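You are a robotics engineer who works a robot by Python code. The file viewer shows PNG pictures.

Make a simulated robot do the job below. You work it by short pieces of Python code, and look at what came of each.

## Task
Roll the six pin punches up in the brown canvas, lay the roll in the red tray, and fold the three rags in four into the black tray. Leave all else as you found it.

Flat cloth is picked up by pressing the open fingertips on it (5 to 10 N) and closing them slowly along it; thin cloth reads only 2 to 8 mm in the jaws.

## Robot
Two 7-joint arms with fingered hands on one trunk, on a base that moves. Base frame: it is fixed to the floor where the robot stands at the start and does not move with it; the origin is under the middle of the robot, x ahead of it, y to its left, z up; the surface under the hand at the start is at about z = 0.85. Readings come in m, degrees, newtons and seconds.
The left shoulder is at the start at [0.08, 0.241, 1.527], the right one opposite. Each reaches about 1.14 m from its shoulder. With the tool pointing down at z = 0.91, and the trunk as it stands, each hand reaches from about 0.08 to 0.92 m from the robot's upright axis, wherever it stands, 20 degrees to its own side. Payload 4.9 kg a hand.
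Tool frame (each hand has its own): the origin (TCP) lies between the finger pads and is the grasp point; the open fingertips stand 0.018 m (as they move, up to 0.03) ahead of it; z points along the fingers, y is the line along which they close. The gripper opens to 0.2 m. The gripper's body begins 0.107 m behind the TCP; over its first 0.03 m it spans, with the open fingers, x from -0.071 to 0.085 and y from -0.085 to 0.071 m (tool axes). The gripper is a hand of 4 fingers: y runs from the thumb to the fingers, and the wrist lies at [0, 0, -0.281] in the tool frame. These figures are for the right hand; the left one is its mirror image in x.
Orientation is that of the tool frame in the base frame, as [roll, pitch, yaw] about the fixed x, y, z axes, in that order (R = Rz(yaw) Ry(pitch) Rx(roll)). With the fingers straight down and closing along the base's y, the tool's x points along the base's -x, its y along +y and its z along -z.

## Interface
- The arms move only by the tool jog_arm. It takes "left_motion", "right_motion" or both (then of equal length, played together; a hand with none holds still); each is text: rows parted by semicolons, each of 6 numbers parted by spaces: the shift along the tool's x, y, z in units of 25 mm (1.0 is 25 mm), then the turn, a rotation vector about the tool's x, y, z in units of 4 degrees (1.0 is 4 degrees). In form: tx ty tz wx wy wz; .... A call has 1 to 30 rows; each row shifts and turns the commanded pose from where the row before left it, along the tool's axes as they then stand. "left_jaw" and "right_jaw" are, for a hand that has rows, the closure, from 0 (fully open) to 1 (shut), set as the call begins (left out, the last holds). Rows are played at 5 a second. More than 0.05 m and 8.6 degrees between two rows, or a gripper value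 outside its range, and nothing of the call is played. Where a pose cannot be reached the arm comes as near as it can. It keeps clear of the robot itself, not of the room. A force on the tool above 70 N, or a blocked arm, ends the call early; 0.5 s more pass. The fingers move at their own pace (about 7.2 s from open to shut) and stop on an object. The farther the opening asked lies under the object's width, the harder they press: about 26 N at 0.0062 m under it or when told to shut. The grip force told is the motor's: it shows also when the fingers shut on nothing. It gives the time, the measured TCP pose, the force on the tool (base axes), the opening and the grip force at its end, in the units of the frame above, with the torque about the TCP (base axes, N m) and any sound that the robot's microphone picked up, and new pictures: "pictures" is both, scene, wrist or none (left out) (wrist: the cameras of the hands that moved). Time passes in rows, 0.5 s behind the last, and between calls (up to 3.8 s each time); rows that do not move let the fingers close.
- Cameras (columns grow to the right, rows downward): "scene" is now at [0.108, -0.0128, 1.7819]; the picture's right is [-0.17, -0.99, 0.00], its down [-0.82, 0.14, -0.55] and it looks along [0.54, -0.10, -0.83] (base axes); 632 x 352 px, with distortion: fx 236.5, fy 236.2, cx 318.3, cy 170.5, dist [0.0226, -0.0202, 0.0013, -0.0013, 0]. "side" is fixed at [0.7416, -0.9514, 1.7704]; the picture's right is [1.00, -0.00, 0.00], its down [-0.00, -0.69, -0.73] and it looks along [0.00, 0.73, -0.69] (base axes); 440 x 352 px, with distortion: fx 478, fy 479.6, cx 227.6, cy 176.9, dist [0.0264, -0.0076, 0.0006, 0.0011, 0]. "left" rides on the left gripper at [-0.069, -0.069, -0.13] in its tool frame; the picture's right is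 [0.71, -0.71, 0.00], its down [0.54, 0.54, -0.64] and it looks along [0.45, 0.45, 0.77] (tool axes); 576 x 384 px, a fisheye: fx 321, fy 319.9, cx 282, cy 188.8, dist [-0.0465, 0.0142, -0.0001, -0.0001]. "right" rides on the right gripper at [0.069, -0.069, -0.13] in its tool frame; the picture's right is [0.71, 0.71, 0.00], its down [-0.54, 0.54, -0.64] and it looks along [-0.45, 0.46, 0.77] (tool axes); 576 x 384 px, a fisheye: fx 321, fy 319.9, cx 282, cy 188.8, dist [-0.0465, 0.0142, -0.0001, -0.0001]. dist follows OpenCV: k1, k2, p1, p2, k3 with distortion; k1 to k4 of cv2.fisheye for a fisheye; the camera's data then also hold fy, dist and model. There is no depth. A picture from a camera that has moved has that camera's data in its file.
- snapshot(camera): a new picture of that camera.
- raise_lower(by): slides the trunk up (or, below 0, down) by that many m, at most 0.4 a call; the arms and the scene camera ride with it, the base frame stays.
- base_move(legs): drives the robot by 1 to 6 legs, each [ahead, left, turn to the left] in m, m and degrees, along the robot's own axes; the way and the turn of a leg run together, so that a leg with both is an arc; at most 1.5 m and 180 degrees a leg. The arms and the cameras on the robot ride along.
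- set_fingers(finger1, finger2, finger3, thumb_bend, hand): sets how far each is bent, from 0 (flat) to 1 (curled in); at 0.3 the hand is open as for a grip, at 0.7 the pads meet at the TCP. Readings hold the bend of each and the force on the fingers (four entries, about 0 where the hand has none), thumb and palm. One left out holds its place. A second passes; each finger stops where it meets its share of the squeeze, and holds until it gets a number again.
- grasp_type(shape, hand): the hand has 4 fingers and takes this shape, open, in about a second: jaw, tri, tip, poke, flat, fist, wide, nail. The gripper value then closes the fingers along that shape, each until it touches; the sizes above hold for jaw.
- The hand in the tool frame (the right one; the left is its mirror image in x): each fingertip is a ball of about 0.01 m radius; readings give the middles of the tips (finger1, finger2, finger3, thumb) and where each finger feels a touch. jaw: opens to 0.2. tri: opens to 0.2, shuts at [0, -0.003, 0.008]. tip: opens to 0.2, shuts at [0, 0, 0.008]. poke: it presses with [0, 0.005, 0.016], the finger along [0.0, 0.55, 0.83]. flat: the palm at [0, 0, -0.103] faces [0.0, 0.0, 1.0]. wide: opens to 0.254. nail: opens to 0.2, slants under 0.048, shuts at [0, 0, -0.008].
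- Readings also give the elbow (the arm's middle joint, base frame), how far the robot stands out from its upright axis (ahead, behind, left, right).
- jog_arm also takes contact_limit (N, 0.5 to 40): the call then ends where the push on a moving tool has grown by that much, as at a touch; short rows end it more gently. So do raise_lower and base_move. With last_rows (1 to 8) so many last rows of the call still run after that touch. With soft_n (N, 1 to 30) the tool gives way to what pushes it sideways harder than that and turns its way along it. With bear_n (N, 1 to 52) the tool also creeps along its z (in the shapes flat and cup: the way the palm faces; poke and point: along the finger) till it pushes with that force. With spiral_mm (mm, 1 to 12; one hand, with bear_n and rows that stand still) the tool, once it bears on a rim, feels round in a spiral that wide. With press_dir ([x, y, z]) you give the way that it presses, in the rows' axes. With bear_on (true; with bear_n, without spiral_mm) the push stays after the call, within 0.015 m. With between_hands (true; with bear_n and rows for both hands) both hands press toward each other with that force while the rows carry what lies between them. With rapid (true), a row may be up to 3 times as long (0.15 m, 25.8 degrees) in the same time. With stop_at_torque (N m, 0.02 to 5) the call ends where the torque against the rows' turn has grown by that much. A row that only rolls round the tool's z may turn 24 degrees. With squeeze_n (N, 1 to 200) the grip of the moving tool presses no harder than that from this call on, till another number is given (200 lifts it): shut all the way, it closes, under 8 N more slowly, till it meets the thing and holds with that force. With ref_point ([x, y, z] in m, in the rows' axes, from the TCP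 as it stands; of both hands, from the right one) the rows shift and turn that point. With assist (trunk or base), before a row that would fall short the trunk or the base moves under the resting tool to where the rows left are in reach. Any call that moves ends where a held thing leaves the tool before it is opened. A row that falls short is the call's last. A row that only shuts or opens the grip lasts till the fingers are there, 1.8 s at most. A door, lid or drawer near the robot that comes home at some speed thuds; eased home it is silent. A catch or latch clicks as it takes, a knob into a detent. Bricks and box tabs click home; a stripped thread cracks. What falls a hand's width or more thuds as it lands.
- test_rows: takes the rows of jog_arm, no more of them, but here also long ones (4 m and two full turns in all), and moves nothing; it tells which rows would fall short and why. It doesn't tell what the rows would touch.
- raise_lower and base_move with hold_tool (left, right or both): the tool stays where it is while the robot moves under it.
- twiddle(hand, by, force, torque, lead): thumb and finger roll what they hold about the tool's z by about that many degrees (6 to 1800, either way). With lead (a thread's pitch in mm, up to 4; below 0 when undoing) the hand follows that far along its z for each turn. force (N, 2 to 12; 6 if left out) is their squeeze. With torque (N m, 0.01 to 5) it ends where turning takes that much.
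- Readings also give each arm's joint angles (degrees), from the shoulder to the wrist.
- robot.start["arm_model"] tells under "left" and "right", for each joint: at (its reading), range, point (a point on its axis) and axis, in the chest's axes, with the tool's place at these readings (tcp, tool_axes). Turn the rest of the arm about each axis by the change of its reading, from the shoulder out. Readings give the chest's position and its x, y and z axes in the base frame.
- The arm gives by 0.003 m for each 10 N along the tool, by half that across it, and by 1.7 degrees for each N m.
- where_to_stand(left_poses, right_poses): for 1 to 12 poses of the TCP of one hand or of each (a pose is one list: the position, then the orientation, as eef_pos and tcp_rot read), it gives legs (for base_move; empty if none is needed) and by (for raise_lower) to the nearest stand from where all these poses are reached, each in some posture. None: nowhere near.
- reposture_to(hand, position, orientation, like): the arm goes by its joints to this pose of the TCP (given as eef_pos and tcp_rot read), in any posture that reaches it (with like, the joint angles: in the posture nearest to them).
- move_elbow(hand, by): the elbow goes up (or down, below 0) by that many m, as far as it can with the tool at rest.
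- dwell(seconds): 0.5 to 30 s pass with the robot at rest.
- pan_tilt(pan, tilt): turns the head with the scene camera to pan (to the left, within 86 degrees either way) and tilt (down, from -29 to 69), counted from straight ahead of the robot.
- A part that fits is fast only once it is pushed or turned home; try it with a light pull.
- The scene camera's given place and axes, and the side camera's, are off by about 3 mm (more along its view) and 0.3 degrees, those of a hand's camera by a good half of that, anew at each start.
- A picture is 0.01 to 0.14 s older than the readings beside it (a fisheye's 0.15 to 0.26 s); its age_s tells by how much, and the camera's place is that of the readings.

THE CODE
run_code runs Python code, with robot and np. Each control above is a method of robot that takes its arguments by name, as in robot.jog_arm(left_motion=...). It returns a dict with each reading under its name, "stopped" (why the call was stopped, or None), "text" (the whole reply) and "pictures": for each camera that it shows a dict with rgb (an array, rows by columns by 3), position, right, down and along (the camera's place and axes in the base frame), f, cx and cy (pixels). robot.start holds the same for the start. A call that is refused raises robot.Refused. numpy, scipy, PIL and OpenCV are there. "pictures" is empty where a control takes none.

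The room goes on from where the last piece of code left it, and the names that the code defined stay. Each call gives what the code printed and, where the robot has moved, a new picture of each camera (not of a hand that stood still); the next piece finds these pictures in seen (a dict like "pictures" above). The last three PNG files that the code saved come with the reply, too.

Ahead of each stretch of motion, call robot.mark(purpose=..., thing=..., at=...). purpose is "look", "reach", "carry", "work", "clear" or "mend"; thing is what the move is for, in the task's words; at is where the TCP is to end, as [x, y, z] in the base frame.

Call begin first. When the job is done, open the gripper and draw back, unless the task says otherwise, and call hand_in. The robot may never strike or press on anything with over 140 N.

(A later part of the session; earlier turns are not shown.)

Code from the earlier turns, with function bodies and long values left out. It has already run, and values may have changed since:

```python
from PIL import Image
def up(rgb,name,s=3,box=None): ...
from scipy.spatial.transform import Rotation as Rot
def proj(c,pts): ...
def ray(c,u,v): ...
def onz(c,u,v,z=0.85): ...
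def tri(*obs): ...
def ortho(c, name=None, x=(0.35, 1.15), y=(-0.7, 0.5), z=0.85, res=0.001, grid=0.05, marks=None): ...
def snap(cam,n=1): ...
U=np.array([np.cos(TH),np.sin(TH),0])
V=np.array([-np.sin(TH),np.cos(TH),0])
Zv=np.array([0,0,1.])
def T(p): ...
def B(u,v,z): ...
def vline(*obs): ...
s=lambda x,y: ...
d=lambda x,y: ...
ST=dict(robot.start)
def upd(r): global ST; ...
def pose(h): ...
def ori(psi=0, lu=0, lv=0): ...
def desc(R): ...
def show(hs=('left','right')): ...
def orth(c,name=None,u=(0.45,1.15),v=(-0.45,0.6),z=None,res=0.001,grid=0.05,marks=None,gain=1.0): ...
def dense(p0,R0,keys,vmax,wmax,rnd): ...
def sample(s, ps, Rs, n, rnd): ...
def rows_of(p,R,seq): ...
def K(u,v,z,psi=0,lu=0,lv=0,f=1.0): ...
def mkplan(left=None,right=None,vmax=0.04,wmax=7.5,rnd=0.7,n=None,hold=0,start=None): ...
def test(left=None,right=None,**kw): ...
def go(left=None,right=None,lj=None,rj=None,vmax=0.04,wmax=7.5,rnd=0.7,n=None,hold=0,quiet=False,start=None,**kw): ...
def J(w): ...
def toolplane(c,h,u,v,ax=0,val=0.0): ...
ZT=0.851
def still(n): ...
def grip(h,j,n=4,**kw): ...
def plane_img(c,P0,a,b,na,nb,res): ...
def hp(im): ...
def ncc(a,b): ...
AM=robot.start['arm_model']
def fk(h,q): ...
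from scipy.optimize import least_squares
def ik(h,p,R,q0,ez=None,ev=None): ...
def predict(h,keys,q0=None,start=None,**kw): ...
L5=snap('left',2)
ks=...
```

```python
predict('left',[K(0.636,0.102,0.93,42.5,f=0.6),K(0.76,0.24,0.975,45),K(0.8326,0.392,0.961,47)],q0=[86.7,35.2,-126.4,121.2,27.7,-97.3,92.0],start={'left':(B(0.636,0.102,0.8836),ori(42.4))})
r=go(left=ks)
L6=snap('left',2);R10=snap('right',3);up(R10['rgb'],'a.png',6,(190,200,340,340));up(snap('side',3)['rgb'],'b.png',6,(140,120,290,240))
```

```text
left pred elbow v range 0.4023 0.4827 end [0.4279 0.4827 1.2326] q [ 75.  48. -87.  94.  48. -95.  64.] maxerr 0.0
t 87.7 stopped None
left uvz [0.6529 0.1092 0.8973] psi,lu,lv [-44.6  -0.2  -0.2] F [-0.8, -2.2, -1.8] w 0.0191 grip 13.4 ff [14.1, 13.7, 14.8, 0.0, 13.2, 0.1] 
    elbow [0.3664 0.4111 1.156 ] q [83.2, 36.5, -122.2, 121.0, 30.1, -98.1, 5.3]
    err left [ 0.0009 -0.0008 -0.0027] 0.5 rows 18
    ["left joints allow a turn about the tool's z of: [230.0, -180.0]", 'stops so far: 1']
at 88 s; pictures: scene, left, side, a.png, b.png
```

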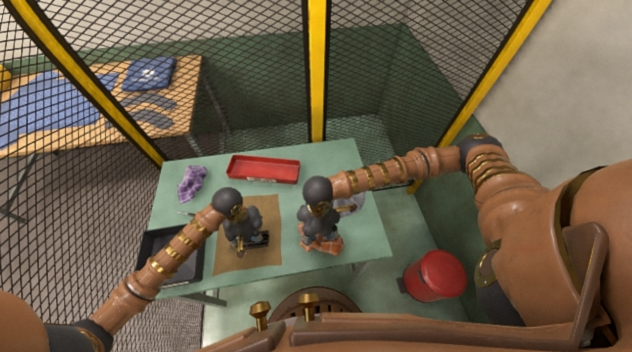

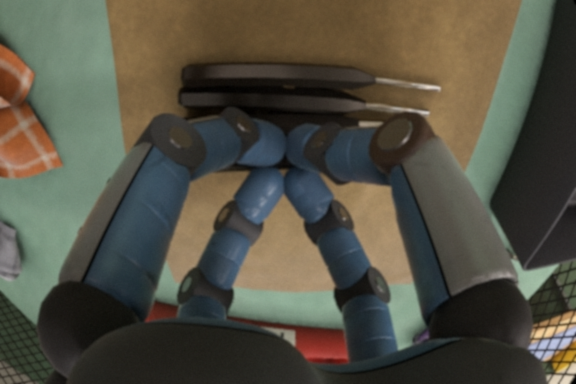

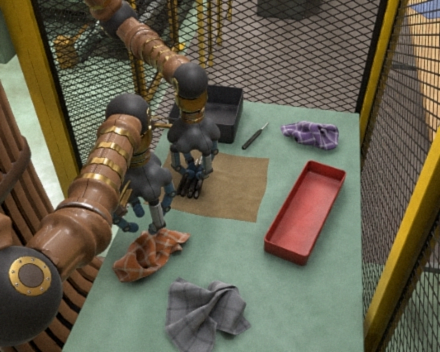

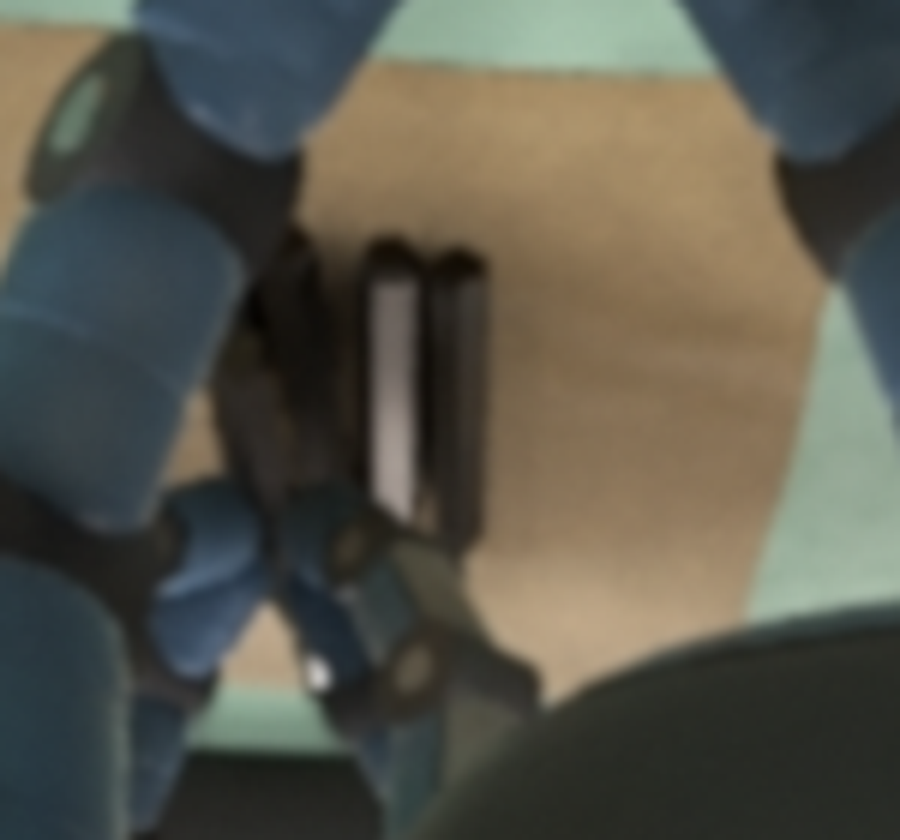

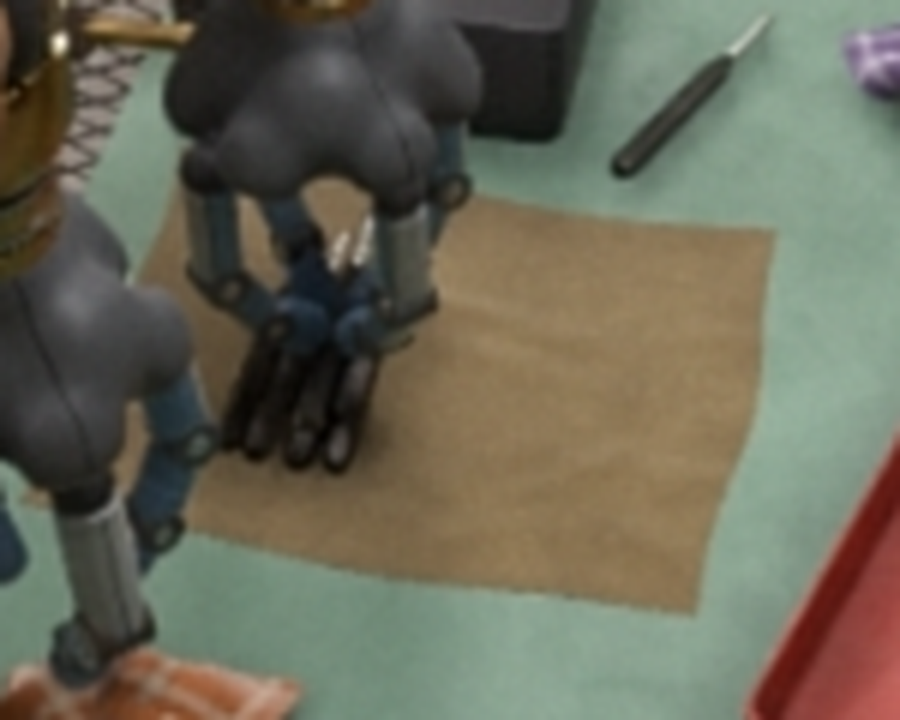

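```python
for nm,a,b in (('B',(184,75),(440,88)),('F',(182,98),(429,112))): print(nm,T(onz(L6,*a,0.859)),T(onz(L6,*b,0.859)))
r=go(left=[K(0.638,0.11,0.890,-45)],vmax=0.008,rnd=0.3,quiet=True)
r=go(left=[K(0.638,0.11,0.8825,-45)],vmax=0.003,rnd=0,contact_limit=5)
r=grip('left',J(0.04),3)
```

```text
B [0.6125 0.0542 0.859 ] [0.616 0.205 0.859]
F [0.627 0.051 0.859] [0.6332 0.2012 0.859 ]
t 90.2 stopped stopped in row 3 (left hand): the force on the tool changed by as much as was asked; the commanded pose now lies on the row's line, as far along as the tool got
left uvz [0.6382 0.1107 0.884 ] psi,lu,lv [-45.1  -0.   -0.3] F [-0.1, -1.3, -0.7] w 0.0191 grip 14.2 ff [15.1, 14.2, 15.4, 0.0, 13.7, 0.0] 
    elbow [0.3589 0.4189 1.16  ] q [84.7, 37.7, -125.7, 121.0, 29.6, -95.9, 6.0]
    err left [0.0002 0.0007 0.0015] 0.3 rows 3
    ["left joints allow a turn about the tool's z of: [230.0, -180.0]", 'stops so far: 1', "stopped in row 3 (left hand): the force on the tool changed by as much as was asked; the commanded pose now lies on the row's line, as far along as the tool got"]
t 91.7 stopped None
left uvz [0.6382 0.1106 0.8844] psi,lu,lv [-45.1  -0.   -0.3] F [-0.1, -1.4, 0.5] w 0.0406 grip 0.0 ff [0.0, 0.0, 0.0, 0.0, 0.1, 0.0] 
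    elbow [0.3589 0.4189 1.16  ] q [84.7, 37.7, -125.7, 121.0, 29.6, -96.0, 6.0]
   tips [[-0.0289, -0.0001, 0.0083], [0.0001, 0.0289, 0.0076], [0.0289, -0.0009, 0.0084], [0.0, -0.0302, 0.008]]
at 92 s; pictures: scene, left, side
```

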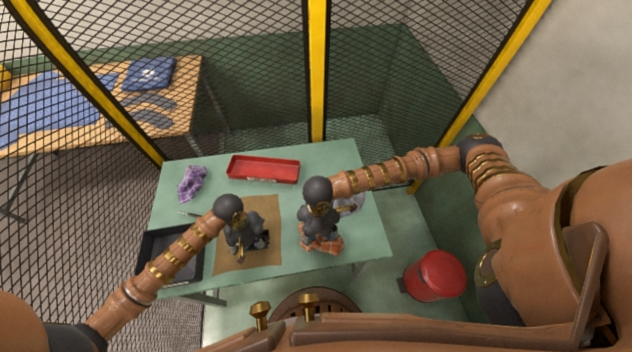

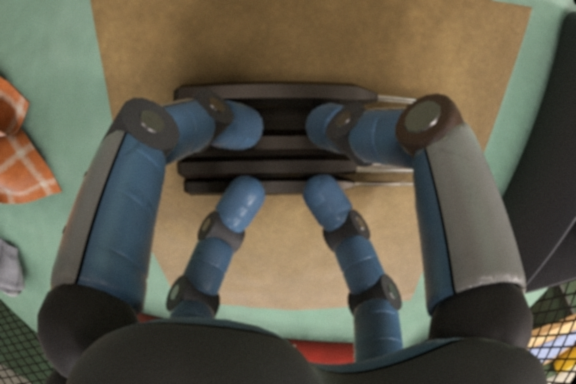

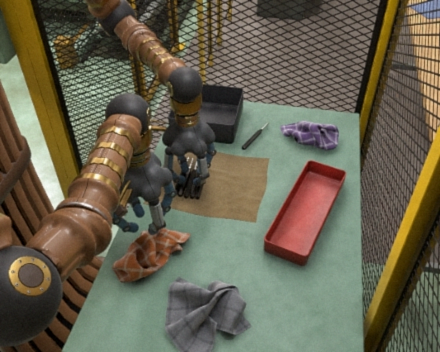

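```python
L7=snap('left',2)
print('thumb',toolplane(L7,'left',428,115,0,-0.011),toolplane(L7,'left',343,121,0,-0.010),'f1',toolplane(L7,'left',149,119,1,-0.011),toolplane(L7,'left',212,103,1,-0.010))
def finger2d(r,z=0.008):
    # base, knuckle, distal joint, tip in (radius, tool z)
    rk=np.interp(r,[0.01,0.023,0.03,0.06,0.11],[0.058,0.065,0.069,0.083,0.098]);zk=-0.107+np.sqrt(0.062**2-(rk-0.055)**2)
    k=np.array([rk,zk]);t=np.array([r,z]);d=np.linalg.norm(t-k);a,b=0.0415,0.028
    x=min((a*a-b*b+d*d)/(2*d),a);hh=np.sqrt(max(a*a-x*x,0));e=(t-k)/d;n=np.array([e[1],-e[0]])
    return np.array([[0.055,-0.107],k,k+e*x+n*hh,t])
def hand_pts(p,R,w,h='left',dirs=(0,90,180,270)):
    F=finger2d(w/2+0.01);pts=[];rad=[]
    for a in dirs:
        e=np.array([np.cos(np.radians(a)),np.sin(np.radians(a)),0])
        for i,rr in zip(range(3),(0.013,0.012,0.0105)):
            for t in np.linspace(0,1,7):
                q=F[i]*(1-t)+F[i+1]*t;pts.append(e*q[0]+Zv*q[1]);rad.append(rr)
        pts.append(e*0.048+Zv*-0.13);rad.append(0.026)
    pts.append(np.array([-0.069 if h=='left' else 0.069,-0.069,-0.135]));rad.append(0.022)
    W=p+R.apply(np.array(pts));return np.c_[W@U,W@V,W[:,2]],np.array(rad)
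def sd_tray(Pt,c=(0.622,0.389),hs=(0.1,0.1),ang=0,top=0.923,rc=0.008,th=0.004):
    d=Rot.from_euler('z',-ang,degrees=True).apply(np.c_[Pt[:,:2]-c,np.zeros(len(Pt))])[:,:2]
    q=np.abs(d)-(np.array(hs)-rc);s=np.linalg.norm(np.maximum(q,0),axis=1)+np.minimum(q.max(1),0)-rc
    s=np.maximum(np.abs(s+th/2)-th/2,0);return np.hypot(s,np.maximum(Pt[:,2]-top,0))
print(finger2d(0.03))
for s in (0.025,0.03,0.035,0.04):
  for dp in (0,5):
    o=[]
    for lu,lv in ((0,0),(5,0),(4,-6),(7,-8)):
        c=np.array([0.755,0.272])+s*np.array([0.383,0.924])+0.002*np.array([0.924,-0.383])
        m=1
        for dz in (0,0.02,0.04,0.06):
            Pt,rad=hand_pts(B(c[0],c[1],0.87+dz),ori(-67.5+dp,lu,lv),0.042);m=min(m,(sd_tray(Pt)-rad).min())
        o.append(round(m*1000,1))
    print(s,dp,o)
```

```text
thumb [-0.011  -0.073  -0.0496] [-0.01   -0.0448 -0.0171] f1 [-0.0685 -0.011  -0.0466] [-0.051  -0.01   -0.0087]
[[ 0.055      -0.107     ]
 [ 0.069      -0.04660132]
 [ 0.05265378 -0.00845619]
 [ 0.03        0.008     ]]
0.025 0 [np.float64(3.4), np.float64(3.5), np.float64(4.4), np.float64(4.8)]
0.025 5 [np.float64(-0.7), np.float64(3.5), np.float64(3.0), np.float64(6.5)]
0.03 0 [np.float64(-0.8), np.float64(-0.6), np.float64(0.3), np.float64(0.8)]
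0.03 5 [np.float64(1.3), np.float64(4.1), np.float64(4.9), np.float64(5.4)]
0.035 0 [np.float64(-4.5), np.float64(-4.1), np.float64(-3.4), np.float64(-2.8)]
0.035 5 [np.float64(0.2), np.float64(0.6), np.float64(1.2), np.float64(1.8)]
0.04 0 [np.float64(-8.0), np.float64(-7.3), np.float64(-6.2), np.float64(-5.5)]
0.04 5 [np.float64(-3.1), np.float64(-2.3), np.float64(-1.7), np.float64(-1.1)]
at 92 s; pictures: none, as the robot has not moved
```

```python
RED=dict(c=(0.955,0.058),hs=(0.05,0.166),ang=-15.3,top=0.893)
def clear(h,keys,w,start=None,dirs=(0,90,180,270),**kw):
    pl=mkplan(start=start,**{h:keys},**kw)[h][1];o=[]
    for p,R in pl:
        Pt,rad=hand_pts(p,R,w,h,dirs);o.append([(sd_tray(Pt)-rad).min(),(sd_tray(Pt,**RED)-rad).min(),(Pt[:,2]-rad).min()-ZT,(0.565-Pt[:,1]-rad).min(),(1.13-Pt[:,0]-rad).min()])
    o=np.array(o);print(h,'clearance mm black,red,table,lfence,bfence',np.round(o.min(0)*1000,1),'at rows',o.argmin(0))
robot.mark(purpose='reach',thing='pin punch',at=list(B(0.7683,0.299,0.87)))
ks=[K(0.638,0.11,0.925,-45,f=0.6),K(0.76,0.22,0.955,-58,3,-2),K(0.7705,0.297,0.94,-62.5,4,-3),K(0.769,0.2985,0.89,-62.5,4,-3,f=0.5)]
clear('left',ks,0.042);predict('left',ks)
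```

```text
left clearance mm black,red,table,lfence,bfence [  5.1 134.1  18.1 194.5 282.6] at rows [12 12 12 12  9]
left pred elbow v range 0.417 0.4828 end [0.4244 0.475  1.2241] q [  75.   48. -104.  100.   46.  -91.  -31.] maxerr 0.0
at 92 s; pictures: none, as the robot has not moved
```

```python
ks2=[K(0.638,0.11,0.925,-43,f=0.6),K(0.76,0.22,0.955,10,3,-2),K(0.7705,0.297,0.94,27.5,4,-3),K(0.769,0.2985,0.89,27.5,4,-3,f=0.5)]
clear('left',ks2,0.042);predict('left',ks2)
q=np.array(ST['left_joint angles']);p,R=pose('left')
for ez in (1.14,1.12,1.10):
    s=ik('left',p,R,q,ez=ez);print(s);predict('left',ks2,q0=s[0])
q1=ik('left',B(0.7705,0.297,0.96),ori(27.5,4,-3),q,ev=0.35);print(q1)
```

```text
left clearance mm black,red,table,lfence,bfence [  5.1 134.1  18.1 194.5 282.1] at rows [15 15 15 15 12]
left pred elbow v range 0.356 0.4165 end [0.3822 0.356  1.1286] q [  78.   26.  -85.  100.   24. -105.   40.] maxerr 0.0
(array([  89.,   33., -126.,  120.,   26.,  -99.,    1.]), array([0.3357, 0.392 , 1.14  ]), 0.0, 0.0)
left pred elbow v range 0.3267 0.3921 end [0.3795 0.3267 1.1157] q [  76.   22.  -80.  100.   19. -107.   35.] maxerr 0.0
(array([  97.,   28., -128.,  120.,   22., -102.,   -6.]), array([0.3079, 0.3562, 1.12  ]), 0.0, 0.0)
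left pred elbow v range 0.2687 0.3569 end [0.3789 0.3063 1.1084] q [  74.   19.  -75.  100.   16. -108.   32.] maxerr 0.0
(array([ 108.,   22., -133.,  120.,   16., -104.,  -13.]), array([0.2837, 0.3157, 1.104 ]), 0.0, 0.0)
left pred elbow v range 0.2384 0.3163 end [0.3789 0.3063 1.1084] q [  74.   19.  -75.  100.   16. -108.   32.] maxerr 0.0
(array([  73.,   25.,  -77.,  106.,   24., -115.,   39.]), array([0.3961, 0.35  , 1.129 ]), 0.0, 0.0)
at 92 s; pictures: none, as the robot has not moved
```

```python
r=go(left=ks2)
L8=snap('left',2);orth(L8,'a.png',u=(0.68,0.88),v=(0.2,0.45),z=0.8565,res=0.0004,marks=[T(pose('left')[0])])
orth(snap('right',2),'b.png',u=(0.5,0.87),v=(-0.05,0.32),z=0.859,res=0.0005)
```

```text
t 95.9 stopped None
left uvz [0.7687 0.2984 0.8892] psi,lu,lv [27.4  4.3 -2.8] F [0.1, 0.3, -0.4] w 0.0409 grip 0.0 ff [0.1, 0.0, 0.0, 0.0, 0.0, 0.1] 
    elbow [0.4002 0.4376 1.183 ] q [78.0, 40.1, -98.4, 100.6, 38.8, -97.7, 52.7]
    err left [-0.0003 -0.0001 -0.0008] 0.34 rows 16
    ["left joints allow a turn about the tool's z of: [250.0, -150.0]", 'stops so far: 1']
at 96 s; pictures: scene, left, side, a.png, b.png
```

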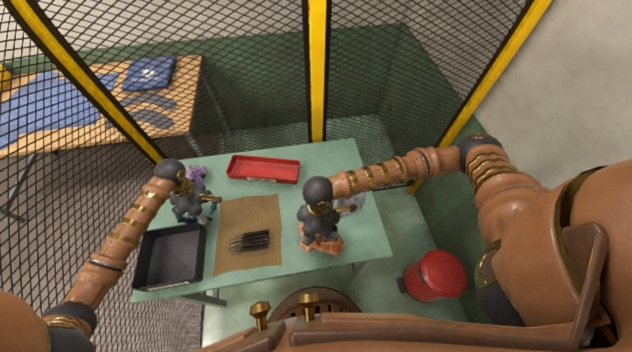

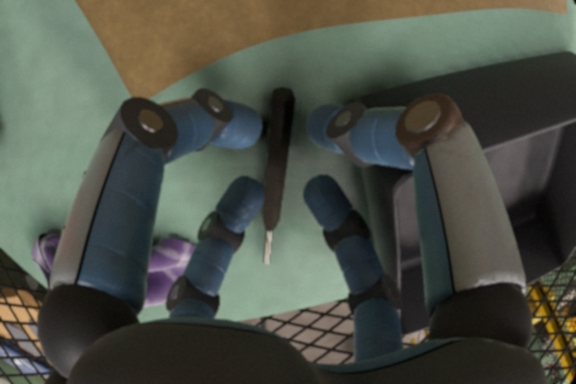

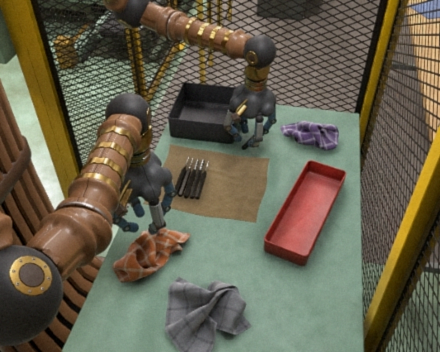

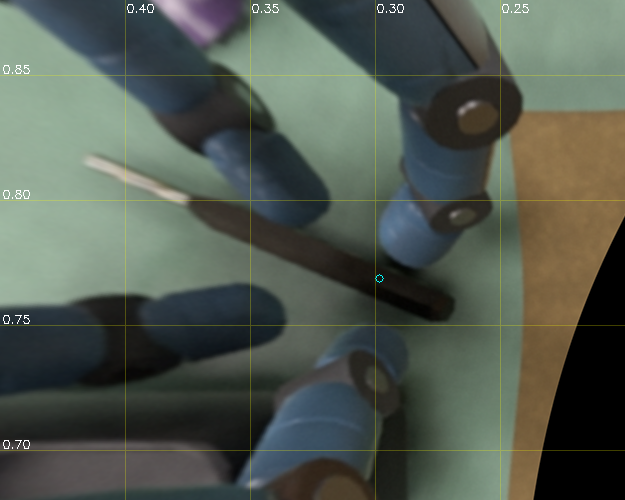

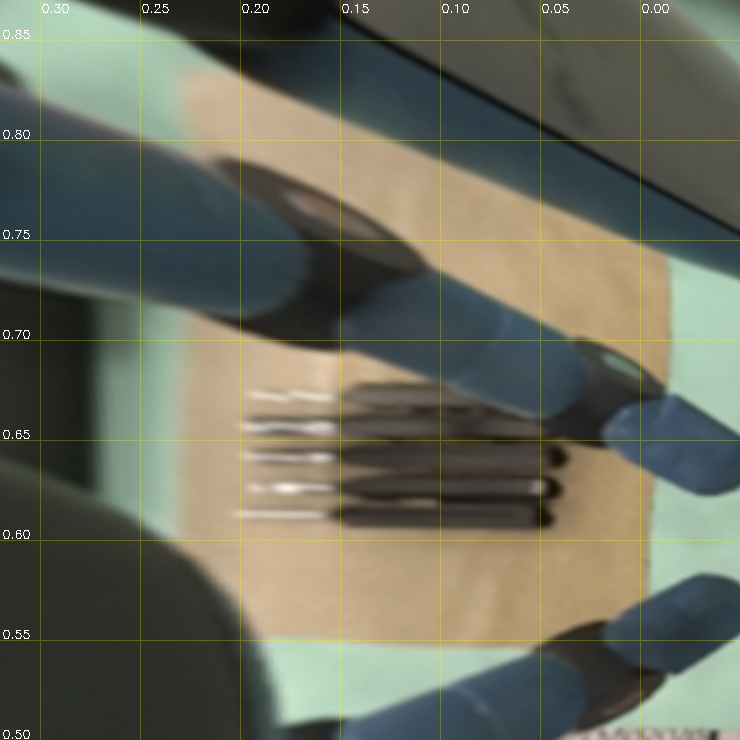

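```python
r=go(left=[K(0.7688,0.299,0.870,26.5,4,-3)],vmax=0.005,rnd=0,contact_limit=6)
r=grip('left',1.0,4,squeeze_n=16)
robot.mark(purpose='carry',thing='pin punch',at=list(B(0.65,0.078,0.885)))
ks=[K(0.772,0.296,0.90,26.5,4,-3,f=0.35),K(0.775,0.27,0.935,30,3,-2,f=0.7),K(0.73,0.14,0.93,42),K(0.655,0.078,0.92,45),K(0.65,0.078,0.90,45,f=0.5)]
clear('left',ks,0.02);predict('left',ks)
```

```text
t 97.2 stopped None
left uvz [0.7693 0.2982 0.8706] psi,lu,lv [26.9  3.9 -2.8] F [-0.3, -2.4, 3.1] w 0.0409 grip 0.1 ff [2.6, 0.1, 0.0, 0.0, 0.1, 0.1] 
    elbow [0.398  0.4331 1.179 ] q [78.4, 39.3, -99.4, 98.7, 37.7, -95.3, 51.4]
    err left [ 0.0005 -0.0008  0.0006] 0.47 rows 4
    ["left joints allow a turn about the tool's z of: [250.0, -150.0]", 'stops so far: 1']
t 99.3 stopped None
left uvz [0.7693 0.2989 0.87  ] psi,lu,lv [26.9  3.9 -2.8] F [0.6, -2.2, 1.4] w 0.0224 grip 16.1 ff [11.9, 10.7, 12.1, 0.1, 10.0, 0.1] 
    elbow [0.398  0.4331 1.179 ] q [78.4, 39.3, -99.3, 98.6, 37.7, -95.3, 51.4]
   tips [[-0.0155, 0.0044, 0.005], [-0.0029, 0.0157, 0.0057], [0.0123, -0.0023, 0.0047], [-0.0001, -0.0149, 0.0048]]
left clearance mm black,red,table,lfence,bfence [  5.8 135.    3.8 199.4 280.6] at rows [0 0 0 0 2]
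left pred elbow v range 0.3561 0.437 end [0.3508 0.3598 1.1248] q [  85.   28. -122.  120.   25. -103.   91.] maxerr 0.0
at 99 s; pictures: scene, left, side
```

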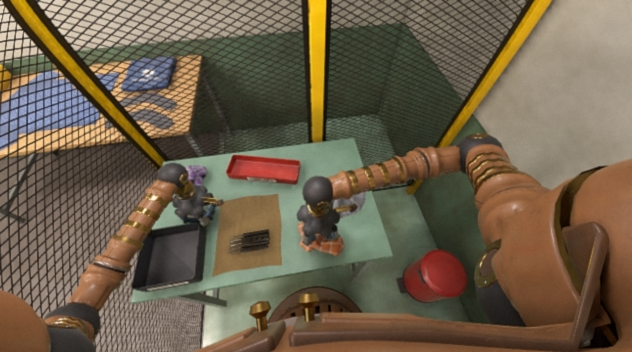

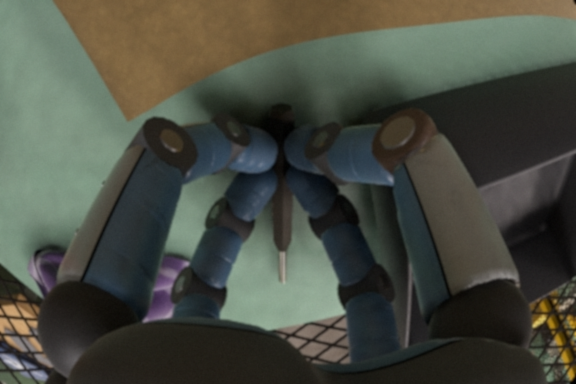

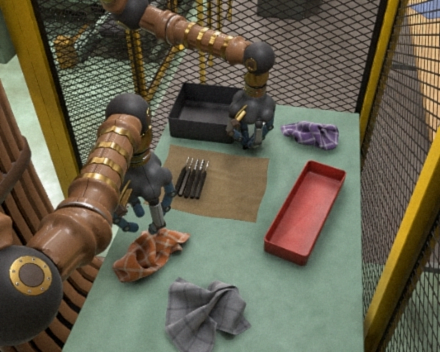

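```python
test(left=ks)
r=go(left=ks)
L9=snap('left',2);up(L9['rgb'],'a.png',4,(180,20,400,300))
```

```text
13 rows: every row is in reach
left fingertips at the last pose, as now bent (base frame): [[0.664, -0.049, 0.893], [0.667, -0.032, 0.894], [0.642, -0.03, 0.894], [0.64, -0.047, 0.893]]
t 103.1 stopped None
left uvz [0.6489 0.0778 0.8983] psi,lu,lv [44.8  0.4 -0.2] F [-0.6, -0.2, -1.1] w 0.0224 grip 15.8 ff [11.6, 11.2, 12.4, 0.0, 9.9, 0.0] 
    elbow [0.3542 0.3662 1.129 ] q [84.9, 29.5, -122.3, 120.4, 25.2, -102.6, 92.0]
    err left [-0.0011 -0.0002 -0.0017] 0.46 rows 13
    ["left joints allow a turn about the tool's z of: [320.0, -90.0]", 'stops so far: 1']
at 103 s; pictures: scene, left, side, a.png
```

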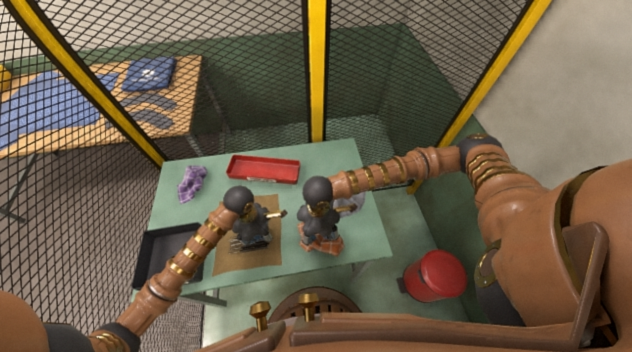

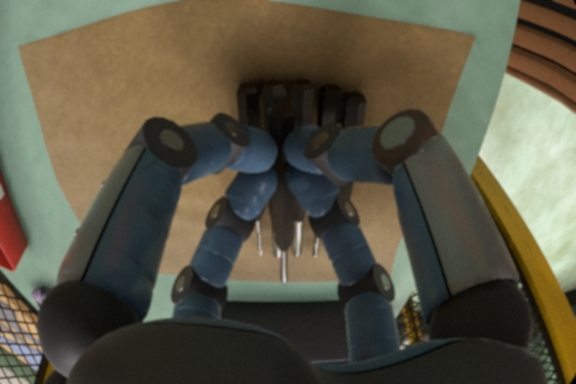

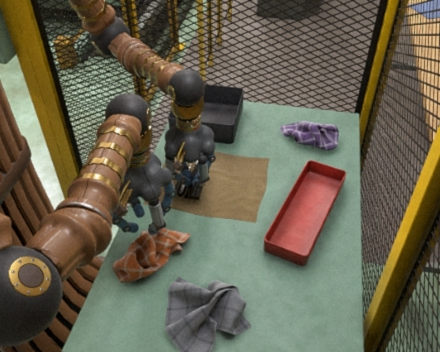

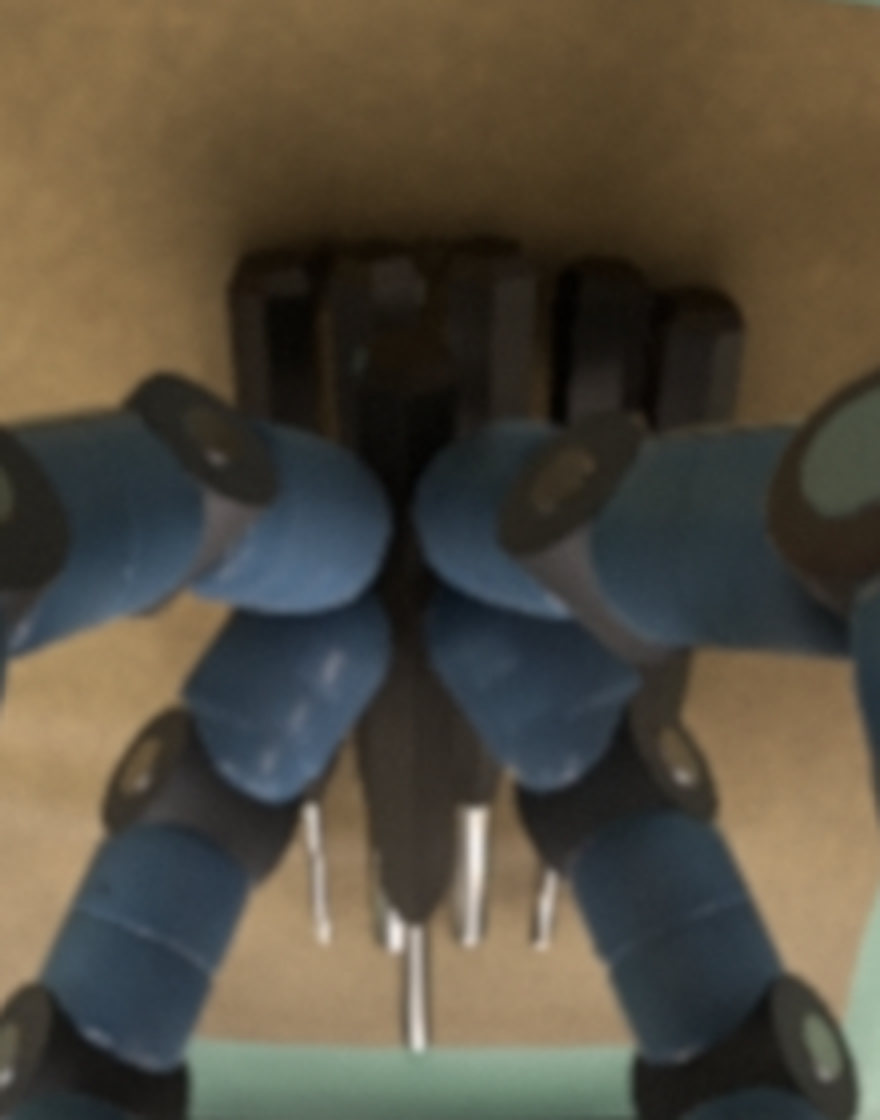

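```python
r=go(left=[K(0.6495,0.078,0.884,45,0,-1)],vmax=0.004,rnd=0,contact_limit=5)
r=grip('left',J(0.055),3)
robot.mark(purpose='reach',thing='brown canvas',at=list(B(0.572,0.218,0.872)))
r=go(left=[K(0.6495,0.078,0.945,45)],vmax=0.025)
bx=np.array(ST['robot x, y, heading']);d=Rot.from_euler('z',-bx[2],degrees=True).apply(B(0.15,-0.16,0)-np.r_[bx[:2],0]);print(d)
r=upd(robot.base_move(legs=[[float(d[0]),float(d[1]),0]],hold_tool='both'));show();print(T(np.r_[ST['robot x, y, heading'][:2],0]),ST['robot x, y, heading'],ST['chest position'])
L10=snap('left',3);R11=snap('right',3)
Image.fromarray(np.hstack([orth(c,None,u=(0.5,0.87),v=(-0.05,0.32),z=0.853,res=0.0005) for c in (L10,R11)])).save('a.png')
```

```text
t 104.3 stopped None
left uvz [0.649  0.0788 0.884 ] psi,lu,lv [44.8 -0.1 -1.1] F [-0.4, -0.7, -0.2] w 0.0221 grip 16.2 ff [11.9, 11.1, 12.2, 0.0, 10.3, 0.0] 
    elbow [0.3541 0.3672 1.13  ] q [84.8, 29.8, -123.7, 118.9, 23.9, -100.9, 92.4]
    err left [-0.0005  0.0008  0.    ] 0.28 rows 4
    ["left joints allow a turn about the tool's z of: [320.0, -90.0]", 'stops so far: 1']
t 106.0 stopped None
left uvz [0.6489 0.079  0.884 ] psi,lu,lv [44.8 -0.1 -1.1] F [-0.6, -1.0, 0.4] w 0.0558 grip 0.0 ff [0.0, 0.0, 0.0, 0.1, 0.1, 0.0] 
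    elbow [0.3541 0.3672 1.13  ] q [84.8, 29.9, -123.7, 118.9, 23.9, -100.9, 92.4]
   tips [[-0.037, 0.0002, 0.0078], [-0.0004, 0.0369, 0.008], [0.0377, 0.0001, 0.0078], [-0.0005, -0.0377, 0.0074]]
t 107.6 stopped None
left uvz [0.6501 0.0779 0.9454] psi,lu,lv [45.3  0.  -0. ] F [0.5, -0.6, -0.7] w 0.0551 grip 0.2 ff [0.0, 0.1, 0.0, 0.1, 0.1, 0.1] 
    elbow [0.3794 0.384  1.143 ] q [79.4, 32.8, -117.2, 125.6, 30.0, -106.6, 97.2]
    err left [ 0.0006 -0.0001  0.0004] 0.3 rows 5
    ["left joints allow a turn about the tool's z of: [330.0, -90.0]", 'stops so far: 1']
[-0.06482279 -0.0852598   0.        ]
t 110.8 stopped None
left uvz [0.6488 0.0791 0.9448] psi,lu,lv [45.3  0.  -0. ] F [0.4, -0.5, 0.2] w 0.0551 grip 0.0 ff [0.1, 0.0, 0.1, 0.2, 0.1, 0.0] 
    elbow [0.3212 0.3297 1.163 ] q [79.6, 36.7, -107.1, 118.9, 35.8, -103.4, 86.5]
right uvz [ 0.5994 -0.1395  0.9704] psi,lu,lv [ 1.354e+02 -1.000e-01  3.000e-01] F [1.0, 2.8, -0.2] w 0.0396 grip 0.0 ff [0.0, 0.0, 0.0, 0.1, 0.1, 0.0] 
    elbow [ 0.5812 -0.552   1.292 ] q [29.4, 59.8, -109.7, 116.5, 54.2, -88.1, -42.5]
[ 0.1557 -0.1551  0.    ] [0.1255, -0.1804, -10.5] [0.1284, -0.1812, 1.529]
at 111 s; pictures: scene, left, side, a.png
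```

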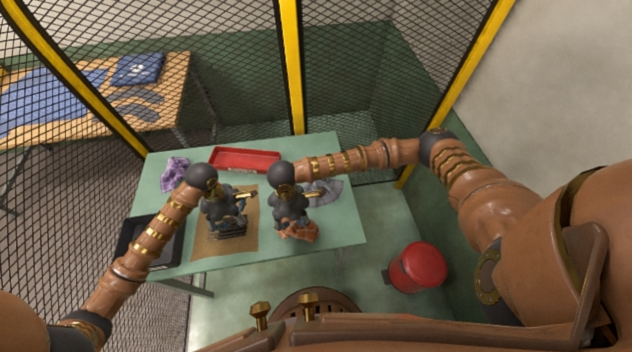

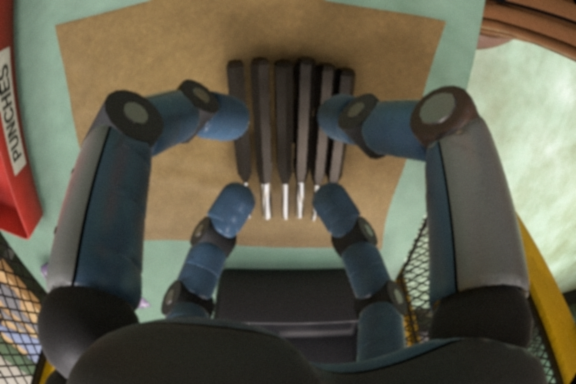

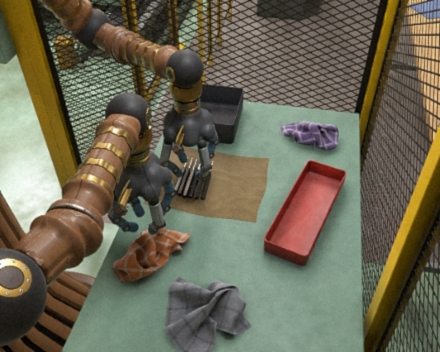

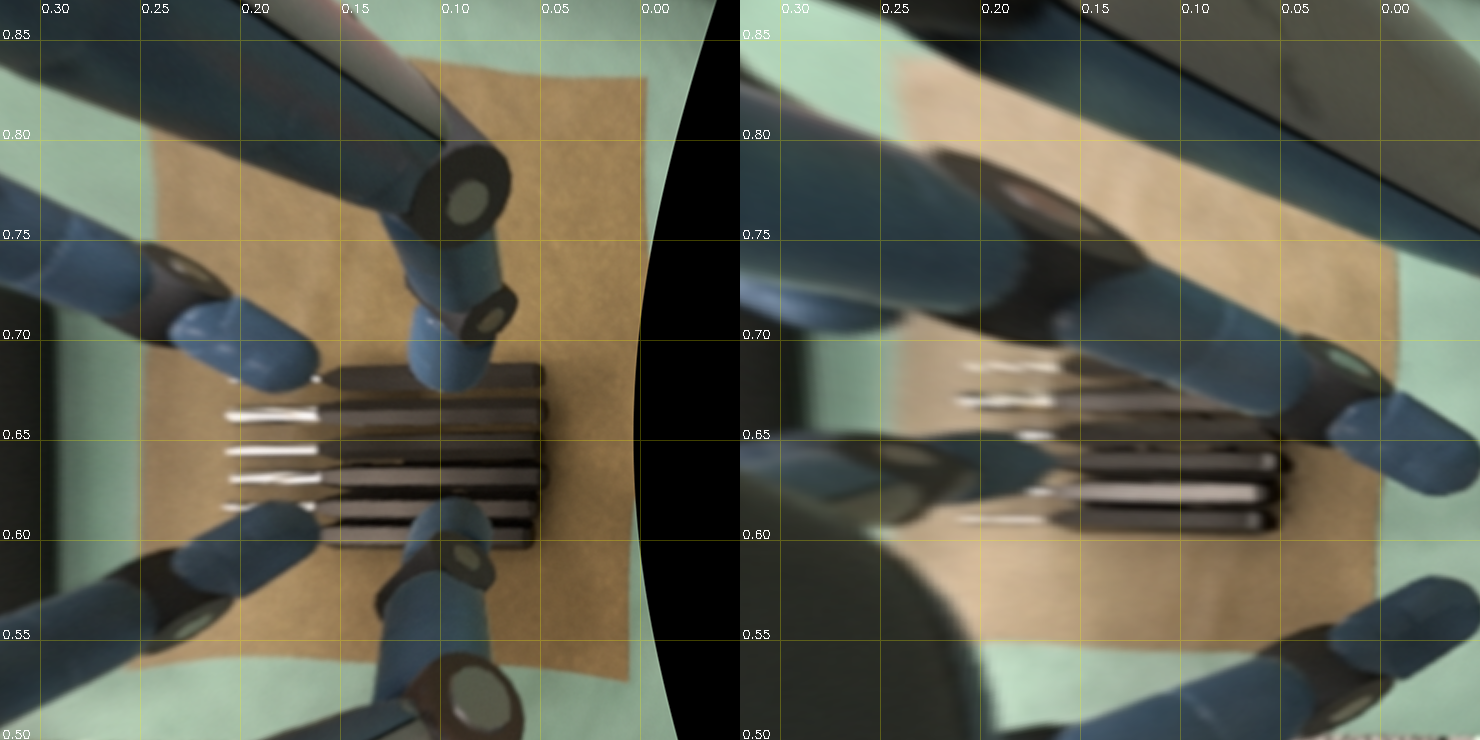

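```python
kl=[K(0.60,0.17,0.945,0),K(0.570,0.217,0.93,-45),K(0.570,0.217,0.895,-45,f=0.5)]
kr=[K(0.58,-0.06,0.955,135,f=0.3),K(0.563,0.037,0.925,135,f=0.6),K(0.563,0.037,0.895,135,f=0.5)]
clear('left',kl,0.055);predict('left',kl);predict('right',kr)
test(left=kl,right=kr)
# whole fold, for reach only
test(left=kl+[K(0.587,0.217,0.872,-45),K(0.65,0.217,0.955,-45),K(0.71,0.217,0.885,-45)],right=kr+[K(0.58,0.037,0.872,135),K(0.65,0.037,0.955,135),K(0.71,0.037,0.885,135)])
```

```text
left clearance mm black,red,table,lfence,bfence [ 12.3 200.2  25.5 283.7 417.7] at rows [15  0 15 15  0]
left pred elbow v range 0.3367 0.4884 end [0.2916 0.4836 1.329 ] q [  86.   67. -129.  120.   49.  -72.    3.] maxerr 0.0
right pred elbow v range -0.5466 -0.3709 end [ 0.5806 -0.3709  1.2495] q [   2.   52. -101.   93.   51.  -83.  -38.] maxerr 0.0
16 rows: every row is in reach
left fingertips at the last pose, as now bent (base frame): [[0.569, 0.09, 0.887], [0.62, 0.08, 0.887], [0.629, 0.132, 0.887], [0.578, 0.141, 0.887]]
right fingertips at the last pose, as now bent (base frame): [[0.536, -0.081, 0.887], [0.544, -0.04, 0.887], [0.585, -0.047, 0.887], [0.577, -0.088, 0.887]]
22 rows: every row is in reach
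left fingertips at the last pose, as now bent (base frame): [[0.707, 0.065, 0.877], [0.758, 0.055, 0.877], [0.768, 0.107, 0.877], [0.716, 0.116, 0.877]]
right fingertips at the last pose, as now bent (base frame): [[0.681, -0.108, 0.877], [0.689, -0.067, 0.877], [0.73, -0.074, 0.877], [0.722, -0.114, 0.877]]
at 111 s; pictures: scene, side
```

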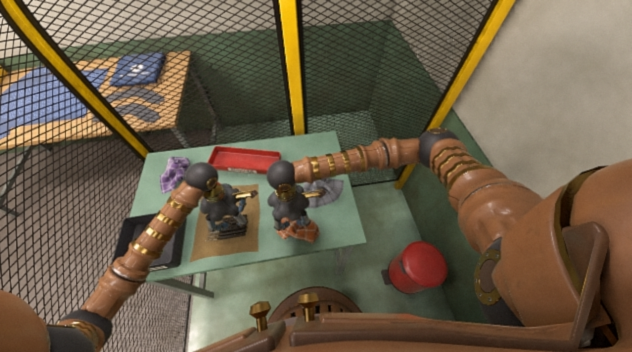

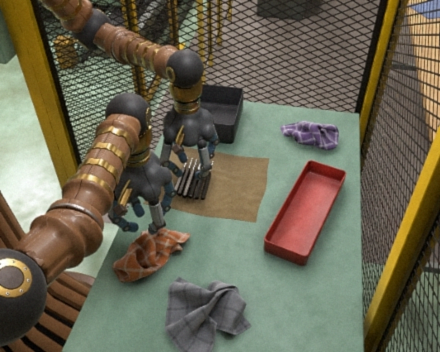

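```python
kl2=[K(0.60,0.17,0.945,90),K(0.570,0.217,0.93,135),K(0.570,0.217,0.895,135,f=0.5)]
predict('left',kl2);test(left=kl2)
q=np.array(ST['left_joint angles'])
for ev in (0.28,0.32,0.36,0.40):
    print(ev,ik('left',B(0.57,0.217,0.93),ori(-45),np.r_[q[:6],0],ev=ev),ik('left',B(0.57,0.217,0.87),ori(135),np.r_[q[:6],160],ev=ev))
```

```text
left pred elbow v range 0.3028 0.3631 end [0.1816 0.3628 1.1791] q [ 108.   41. -121.  119.   35.  -94.  159.] maxerr 0.0
16 rows: every row is in reach
left fingertips at the last pose, as now bent (base frame): [[0.63, 0.132, 0.887], [0.578, 0.141, 0.887], [0.569, 0.09, 0.887], [0.621, 0.08, 0.887]]
0.28 (array([ 108.,   40., -117.,  123.,   35., -100.,  -22.]), array([0.185 , 0.3563, 1.1736]), 0.0013, 0.5) (array([ 108.,   40., -122.,  116.,   33.,  -92.,  158.]), array([0.1832, 0.3562, 1.1738]), 0.0011, 0.4)
0.32 (array([ 108.,   41., -118.,  123.,   36., -100.,  -21.]), array([0.1839, 0.3594, 1.1761]), 0.0006, 0.3) (array([ 108.,   41., -123.,  116.,   33.,  -92.,  158.]), array([0.1824, 0.3584, 1.1756]), 0.0005, 0.2)
0.36 (array([ 108.,   41., -118.,  123.,   36.,  -99.,  -21.]), array([0.1828, 0.3623, 1.1786]), 0.0, 0.0) (array([ 108.,   41., -123.,  117.,   34.,  -91.,  158.]), array([0.1816, 0.3605, 1.1773]), 0.0, 0.0)
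0.4 (array([ 103.,   47., -119.,  123.,   40.,  -94.,  -15.]), array([0.1977, 0.4   , 1.2099]), 0.0, 0.0) (array([ 102.,   47., -124.,  117.,   38.,  -86.,  165.]), array([0.2023, 0.4   , 1.2094]), 0.0, 0.0)
at 111 s; pictures: scene, side
```

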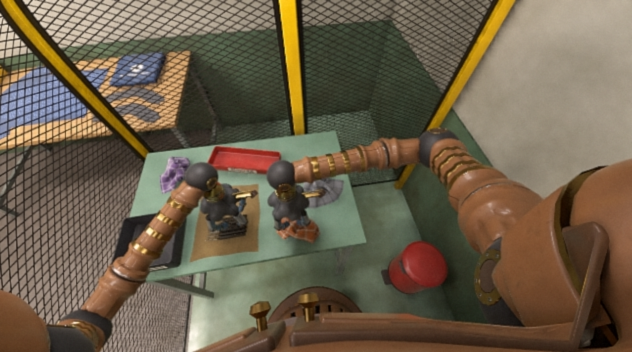

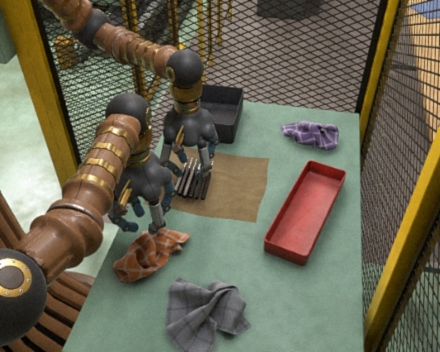

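```python
def jpath(h,q1,w):
    q0=np.array(ST[h+'_joint angles']);o=[]
    for t in np.linspace(0,1,11):
        a,Q,pts=fk(h,q0*(1-t)+np.array(q1)*t);Pt,rad=hand_pts(a,Q,w,h)
        o.append(np.r_[T(a),T(pts[3])[1],(sd_tray(Pt)-rad).min(),(Pt[:,2]-rad).min()-ZT])
    print(np.round(o,3))
def repost(h,key,like):
    p,R=key[0],key[1]
    r=upd(robot.reposture_to(hand=h,position=[float(x) for x in p],orientation=[float(x) for x in R.as_euler('xyz',degrees=True)],like=[float(x) for x in like]));show((h,));return r
k=K(0.570,0.212,0.935,-45)
q1=ik('left',k[0],k[1],np.r_[q[:6],0],ev=0.39)[0];print(q1);jpath('left',q1,0.055)
```

```text
[ 104.   45. -118.  124.   39.  -97.  -16.]
[[0.644 0.08  0.947 0.331 0.157 0.077]
 [0.641 0.094 0.946 0.339 0.137 0.076]
 [0.636 0.109 0.945 0.347 0.117 0.075]
 [0.63  0.124 0.944 0.354 0.1   0.075]
 [0.624 0.138 0.943 0.361 0.084 0.074]
 [0.617 0.151 0.942 0.367 0.07  0.073]
 [0.61  0.164 0.941 0.372 0.058 0.071]
 [0.601 0.177 0.94  0.377 0.048 0.07 ]
 [0.592 0.189 0.939 0.382 0.04  0.069]
 [0.582 0.201 0.938 0.385 0.033 0.068]
 [0.572 0.212 0.936 0.388 0.028 0.067]]
at 111 s; pictures: none, as the robot has not moved
```

```python
r=repost('left',k,q1)
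kl=[K(0.570,0.217,0.895,-45)]
kr=[K(0.575,-0.03,0.945,135),K(0.563,0.037,0.925,135),K(0.563,0.037,0.895,135,f=0.5)]
r=go(left=kl,right=kr,rj=J(0.055))
L11=snap('left',3);R12=snap('right',3)
def tipsT(h):
    p,R=pose(h);return [T(x) for x in p+R.apply(np.array(ST[h+'_fingertips']))]
Image.fromarray(np.hstack([orth(c,None,u=(0.48,0.72),v=(-0.05,0.32),z=0.853,res=0.0005,marks=tipsT('left')+tipsT('right')) for c in (L11,R12)])).save('a.png')
```

```text
t 114.5 stopped None
left uvz [0.5701 0.2123 0.9348] psi,lu,lv [-44.8   0.3   0. ] F [-0.2, -1.1, 0.0] w 0.0551 grip 0.1 ff [0.1, 0.0, 0.0, 0.0, 0.0, 0.0] 
    elbow [0.2062 0.4145 1.226 ] q [101.4, 50.0, -119.7, 124.6, 41.8, -93.1, -11.7]
t 116.6 stopped None
left uvz [0.5705 0.2162 0.895 ] psi,lu,lv [-45.3   0.   -0. ] F [-1.2, -1.5, -0.2] w 0.0551 grip 0.1 ff [0.0, 0.0, 0.0, 0.0, 0.0, 0.0] 
    elbow [0.2392 0.451  1.271 ] q [94.7, 57.8, -125.4, 120.3, 44.1, -81.0, -5.2]
right uvz [0.5629 0.0372 0.8949] psi,lu,lv [1.349e+02 1.000e-01 1.000e-01] F [1.3, 0.4, 1.0] w 0.0548 grip 0.0 ff [0.0, 0.0, 0.0, 0.1, 0.0, 0.0] 
    elbow [ 0.5811 -0.3731  1.247 ] q [2.4, 51.9, -101.0, 94.1, 50.8, -84.0, -37.4]
    err left [ 0.0005 -0.0008  0.    ] 0.3 rows 8
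    err right [-0.0001  0.0002 -0.0001] 0.14 rows 8
    ["left joints allow a turn about the tool's z of: [200.0, -190.0]", "right joints allow a turn about the tool's z of: [240.0, -150.0]", 'stops so far: 1']
at 117 s; pictures: scene, right, left, side, a.png
```

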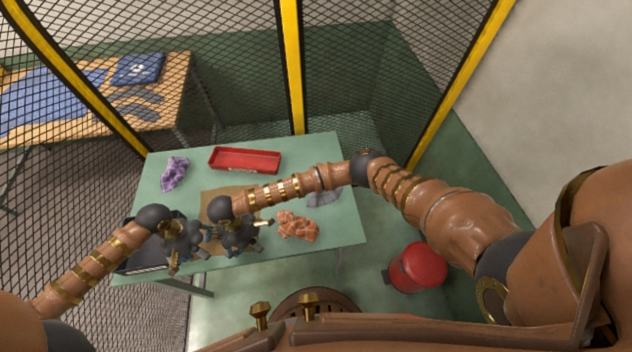

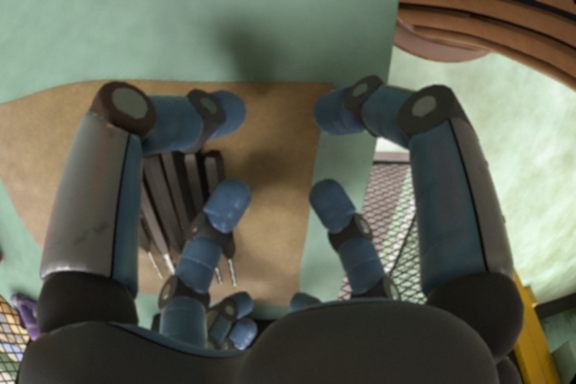

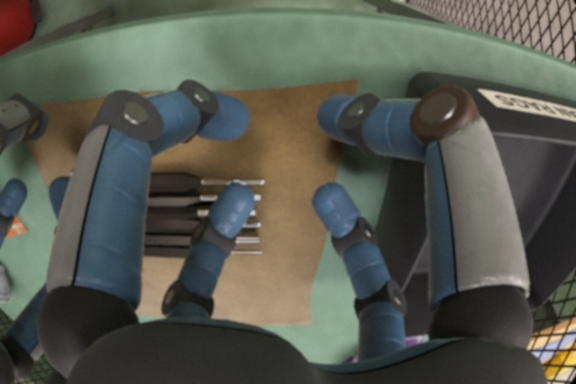

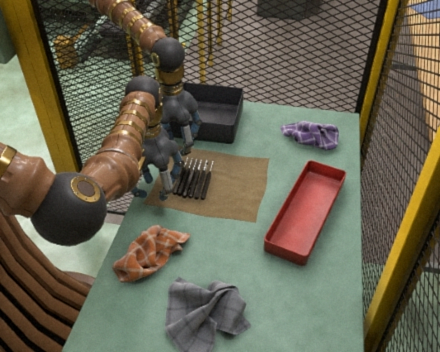

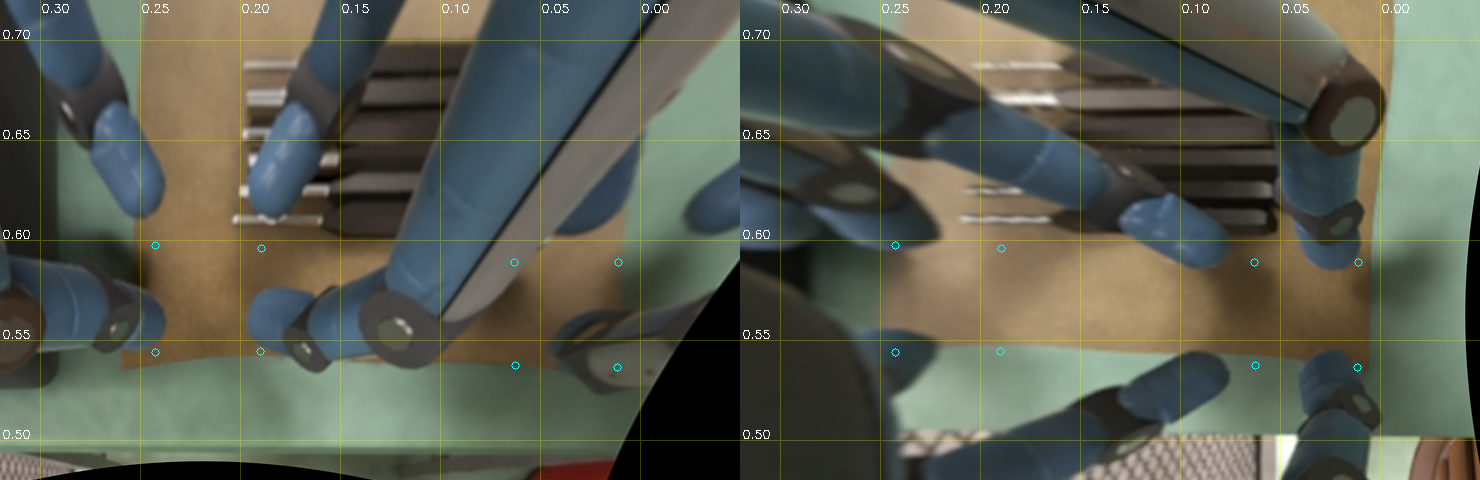

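```python
r=upd(robot.base_move(legs=[[0,0,18]],hold_tool='both'));show();print(T(np.r_[ST['robot x, y, heading'][:2],0]),ST['robot x, y, heading'],ST['chest position'])
L11=snap('left',3);R12=snap('right',3)
Image.fromarray(np.hstack([orth(c,None,u=(0.48,0.72),v=(-0.05,0.32),z=0.853,res=0.0005,marks=tipsT('left')+tipsT('right')) for c in (L11,R12)])).save('a.png')
```

```text
t 119.8 stopped None
left uvz [0.5681 0.2183 0.8954] psi,lu,lv [-45.   -0.2   0.1] F [-0.1, -1.3, -0.2] w 0.0551 grip 0.1 ff [0.0, 0.0, 0.1, 0.0, 0.1, 0.0] 
    elbow [0.2132 0.4321 1.235 ] q [68.4, 51.1, -114.5, 111.8, 45.0, -85.9, -9.3]
right uvz [0.562  0.0395 0.8949] psi,lu,lv [1.355e+02 1.000e-01 0.000e+00] F [1.3, 0.5, 1.8] w 0.0548 grip 0.1 ff [0.0, 0.0, 0.1, 0.1, 0.1, 0.1] 
    elbow [ 0.6446 -0.3646  1.237 ] q [25.3, 50.9, -108.8, 105.2, 47.4, -85.6, -29.1]
[ 0.153  -0.1597  0.    ] [0.122, -0.1845, 8.0] [0.1285, -0.1791, 1.5288]
at 120 s; pictures: scene, side, a.png
```

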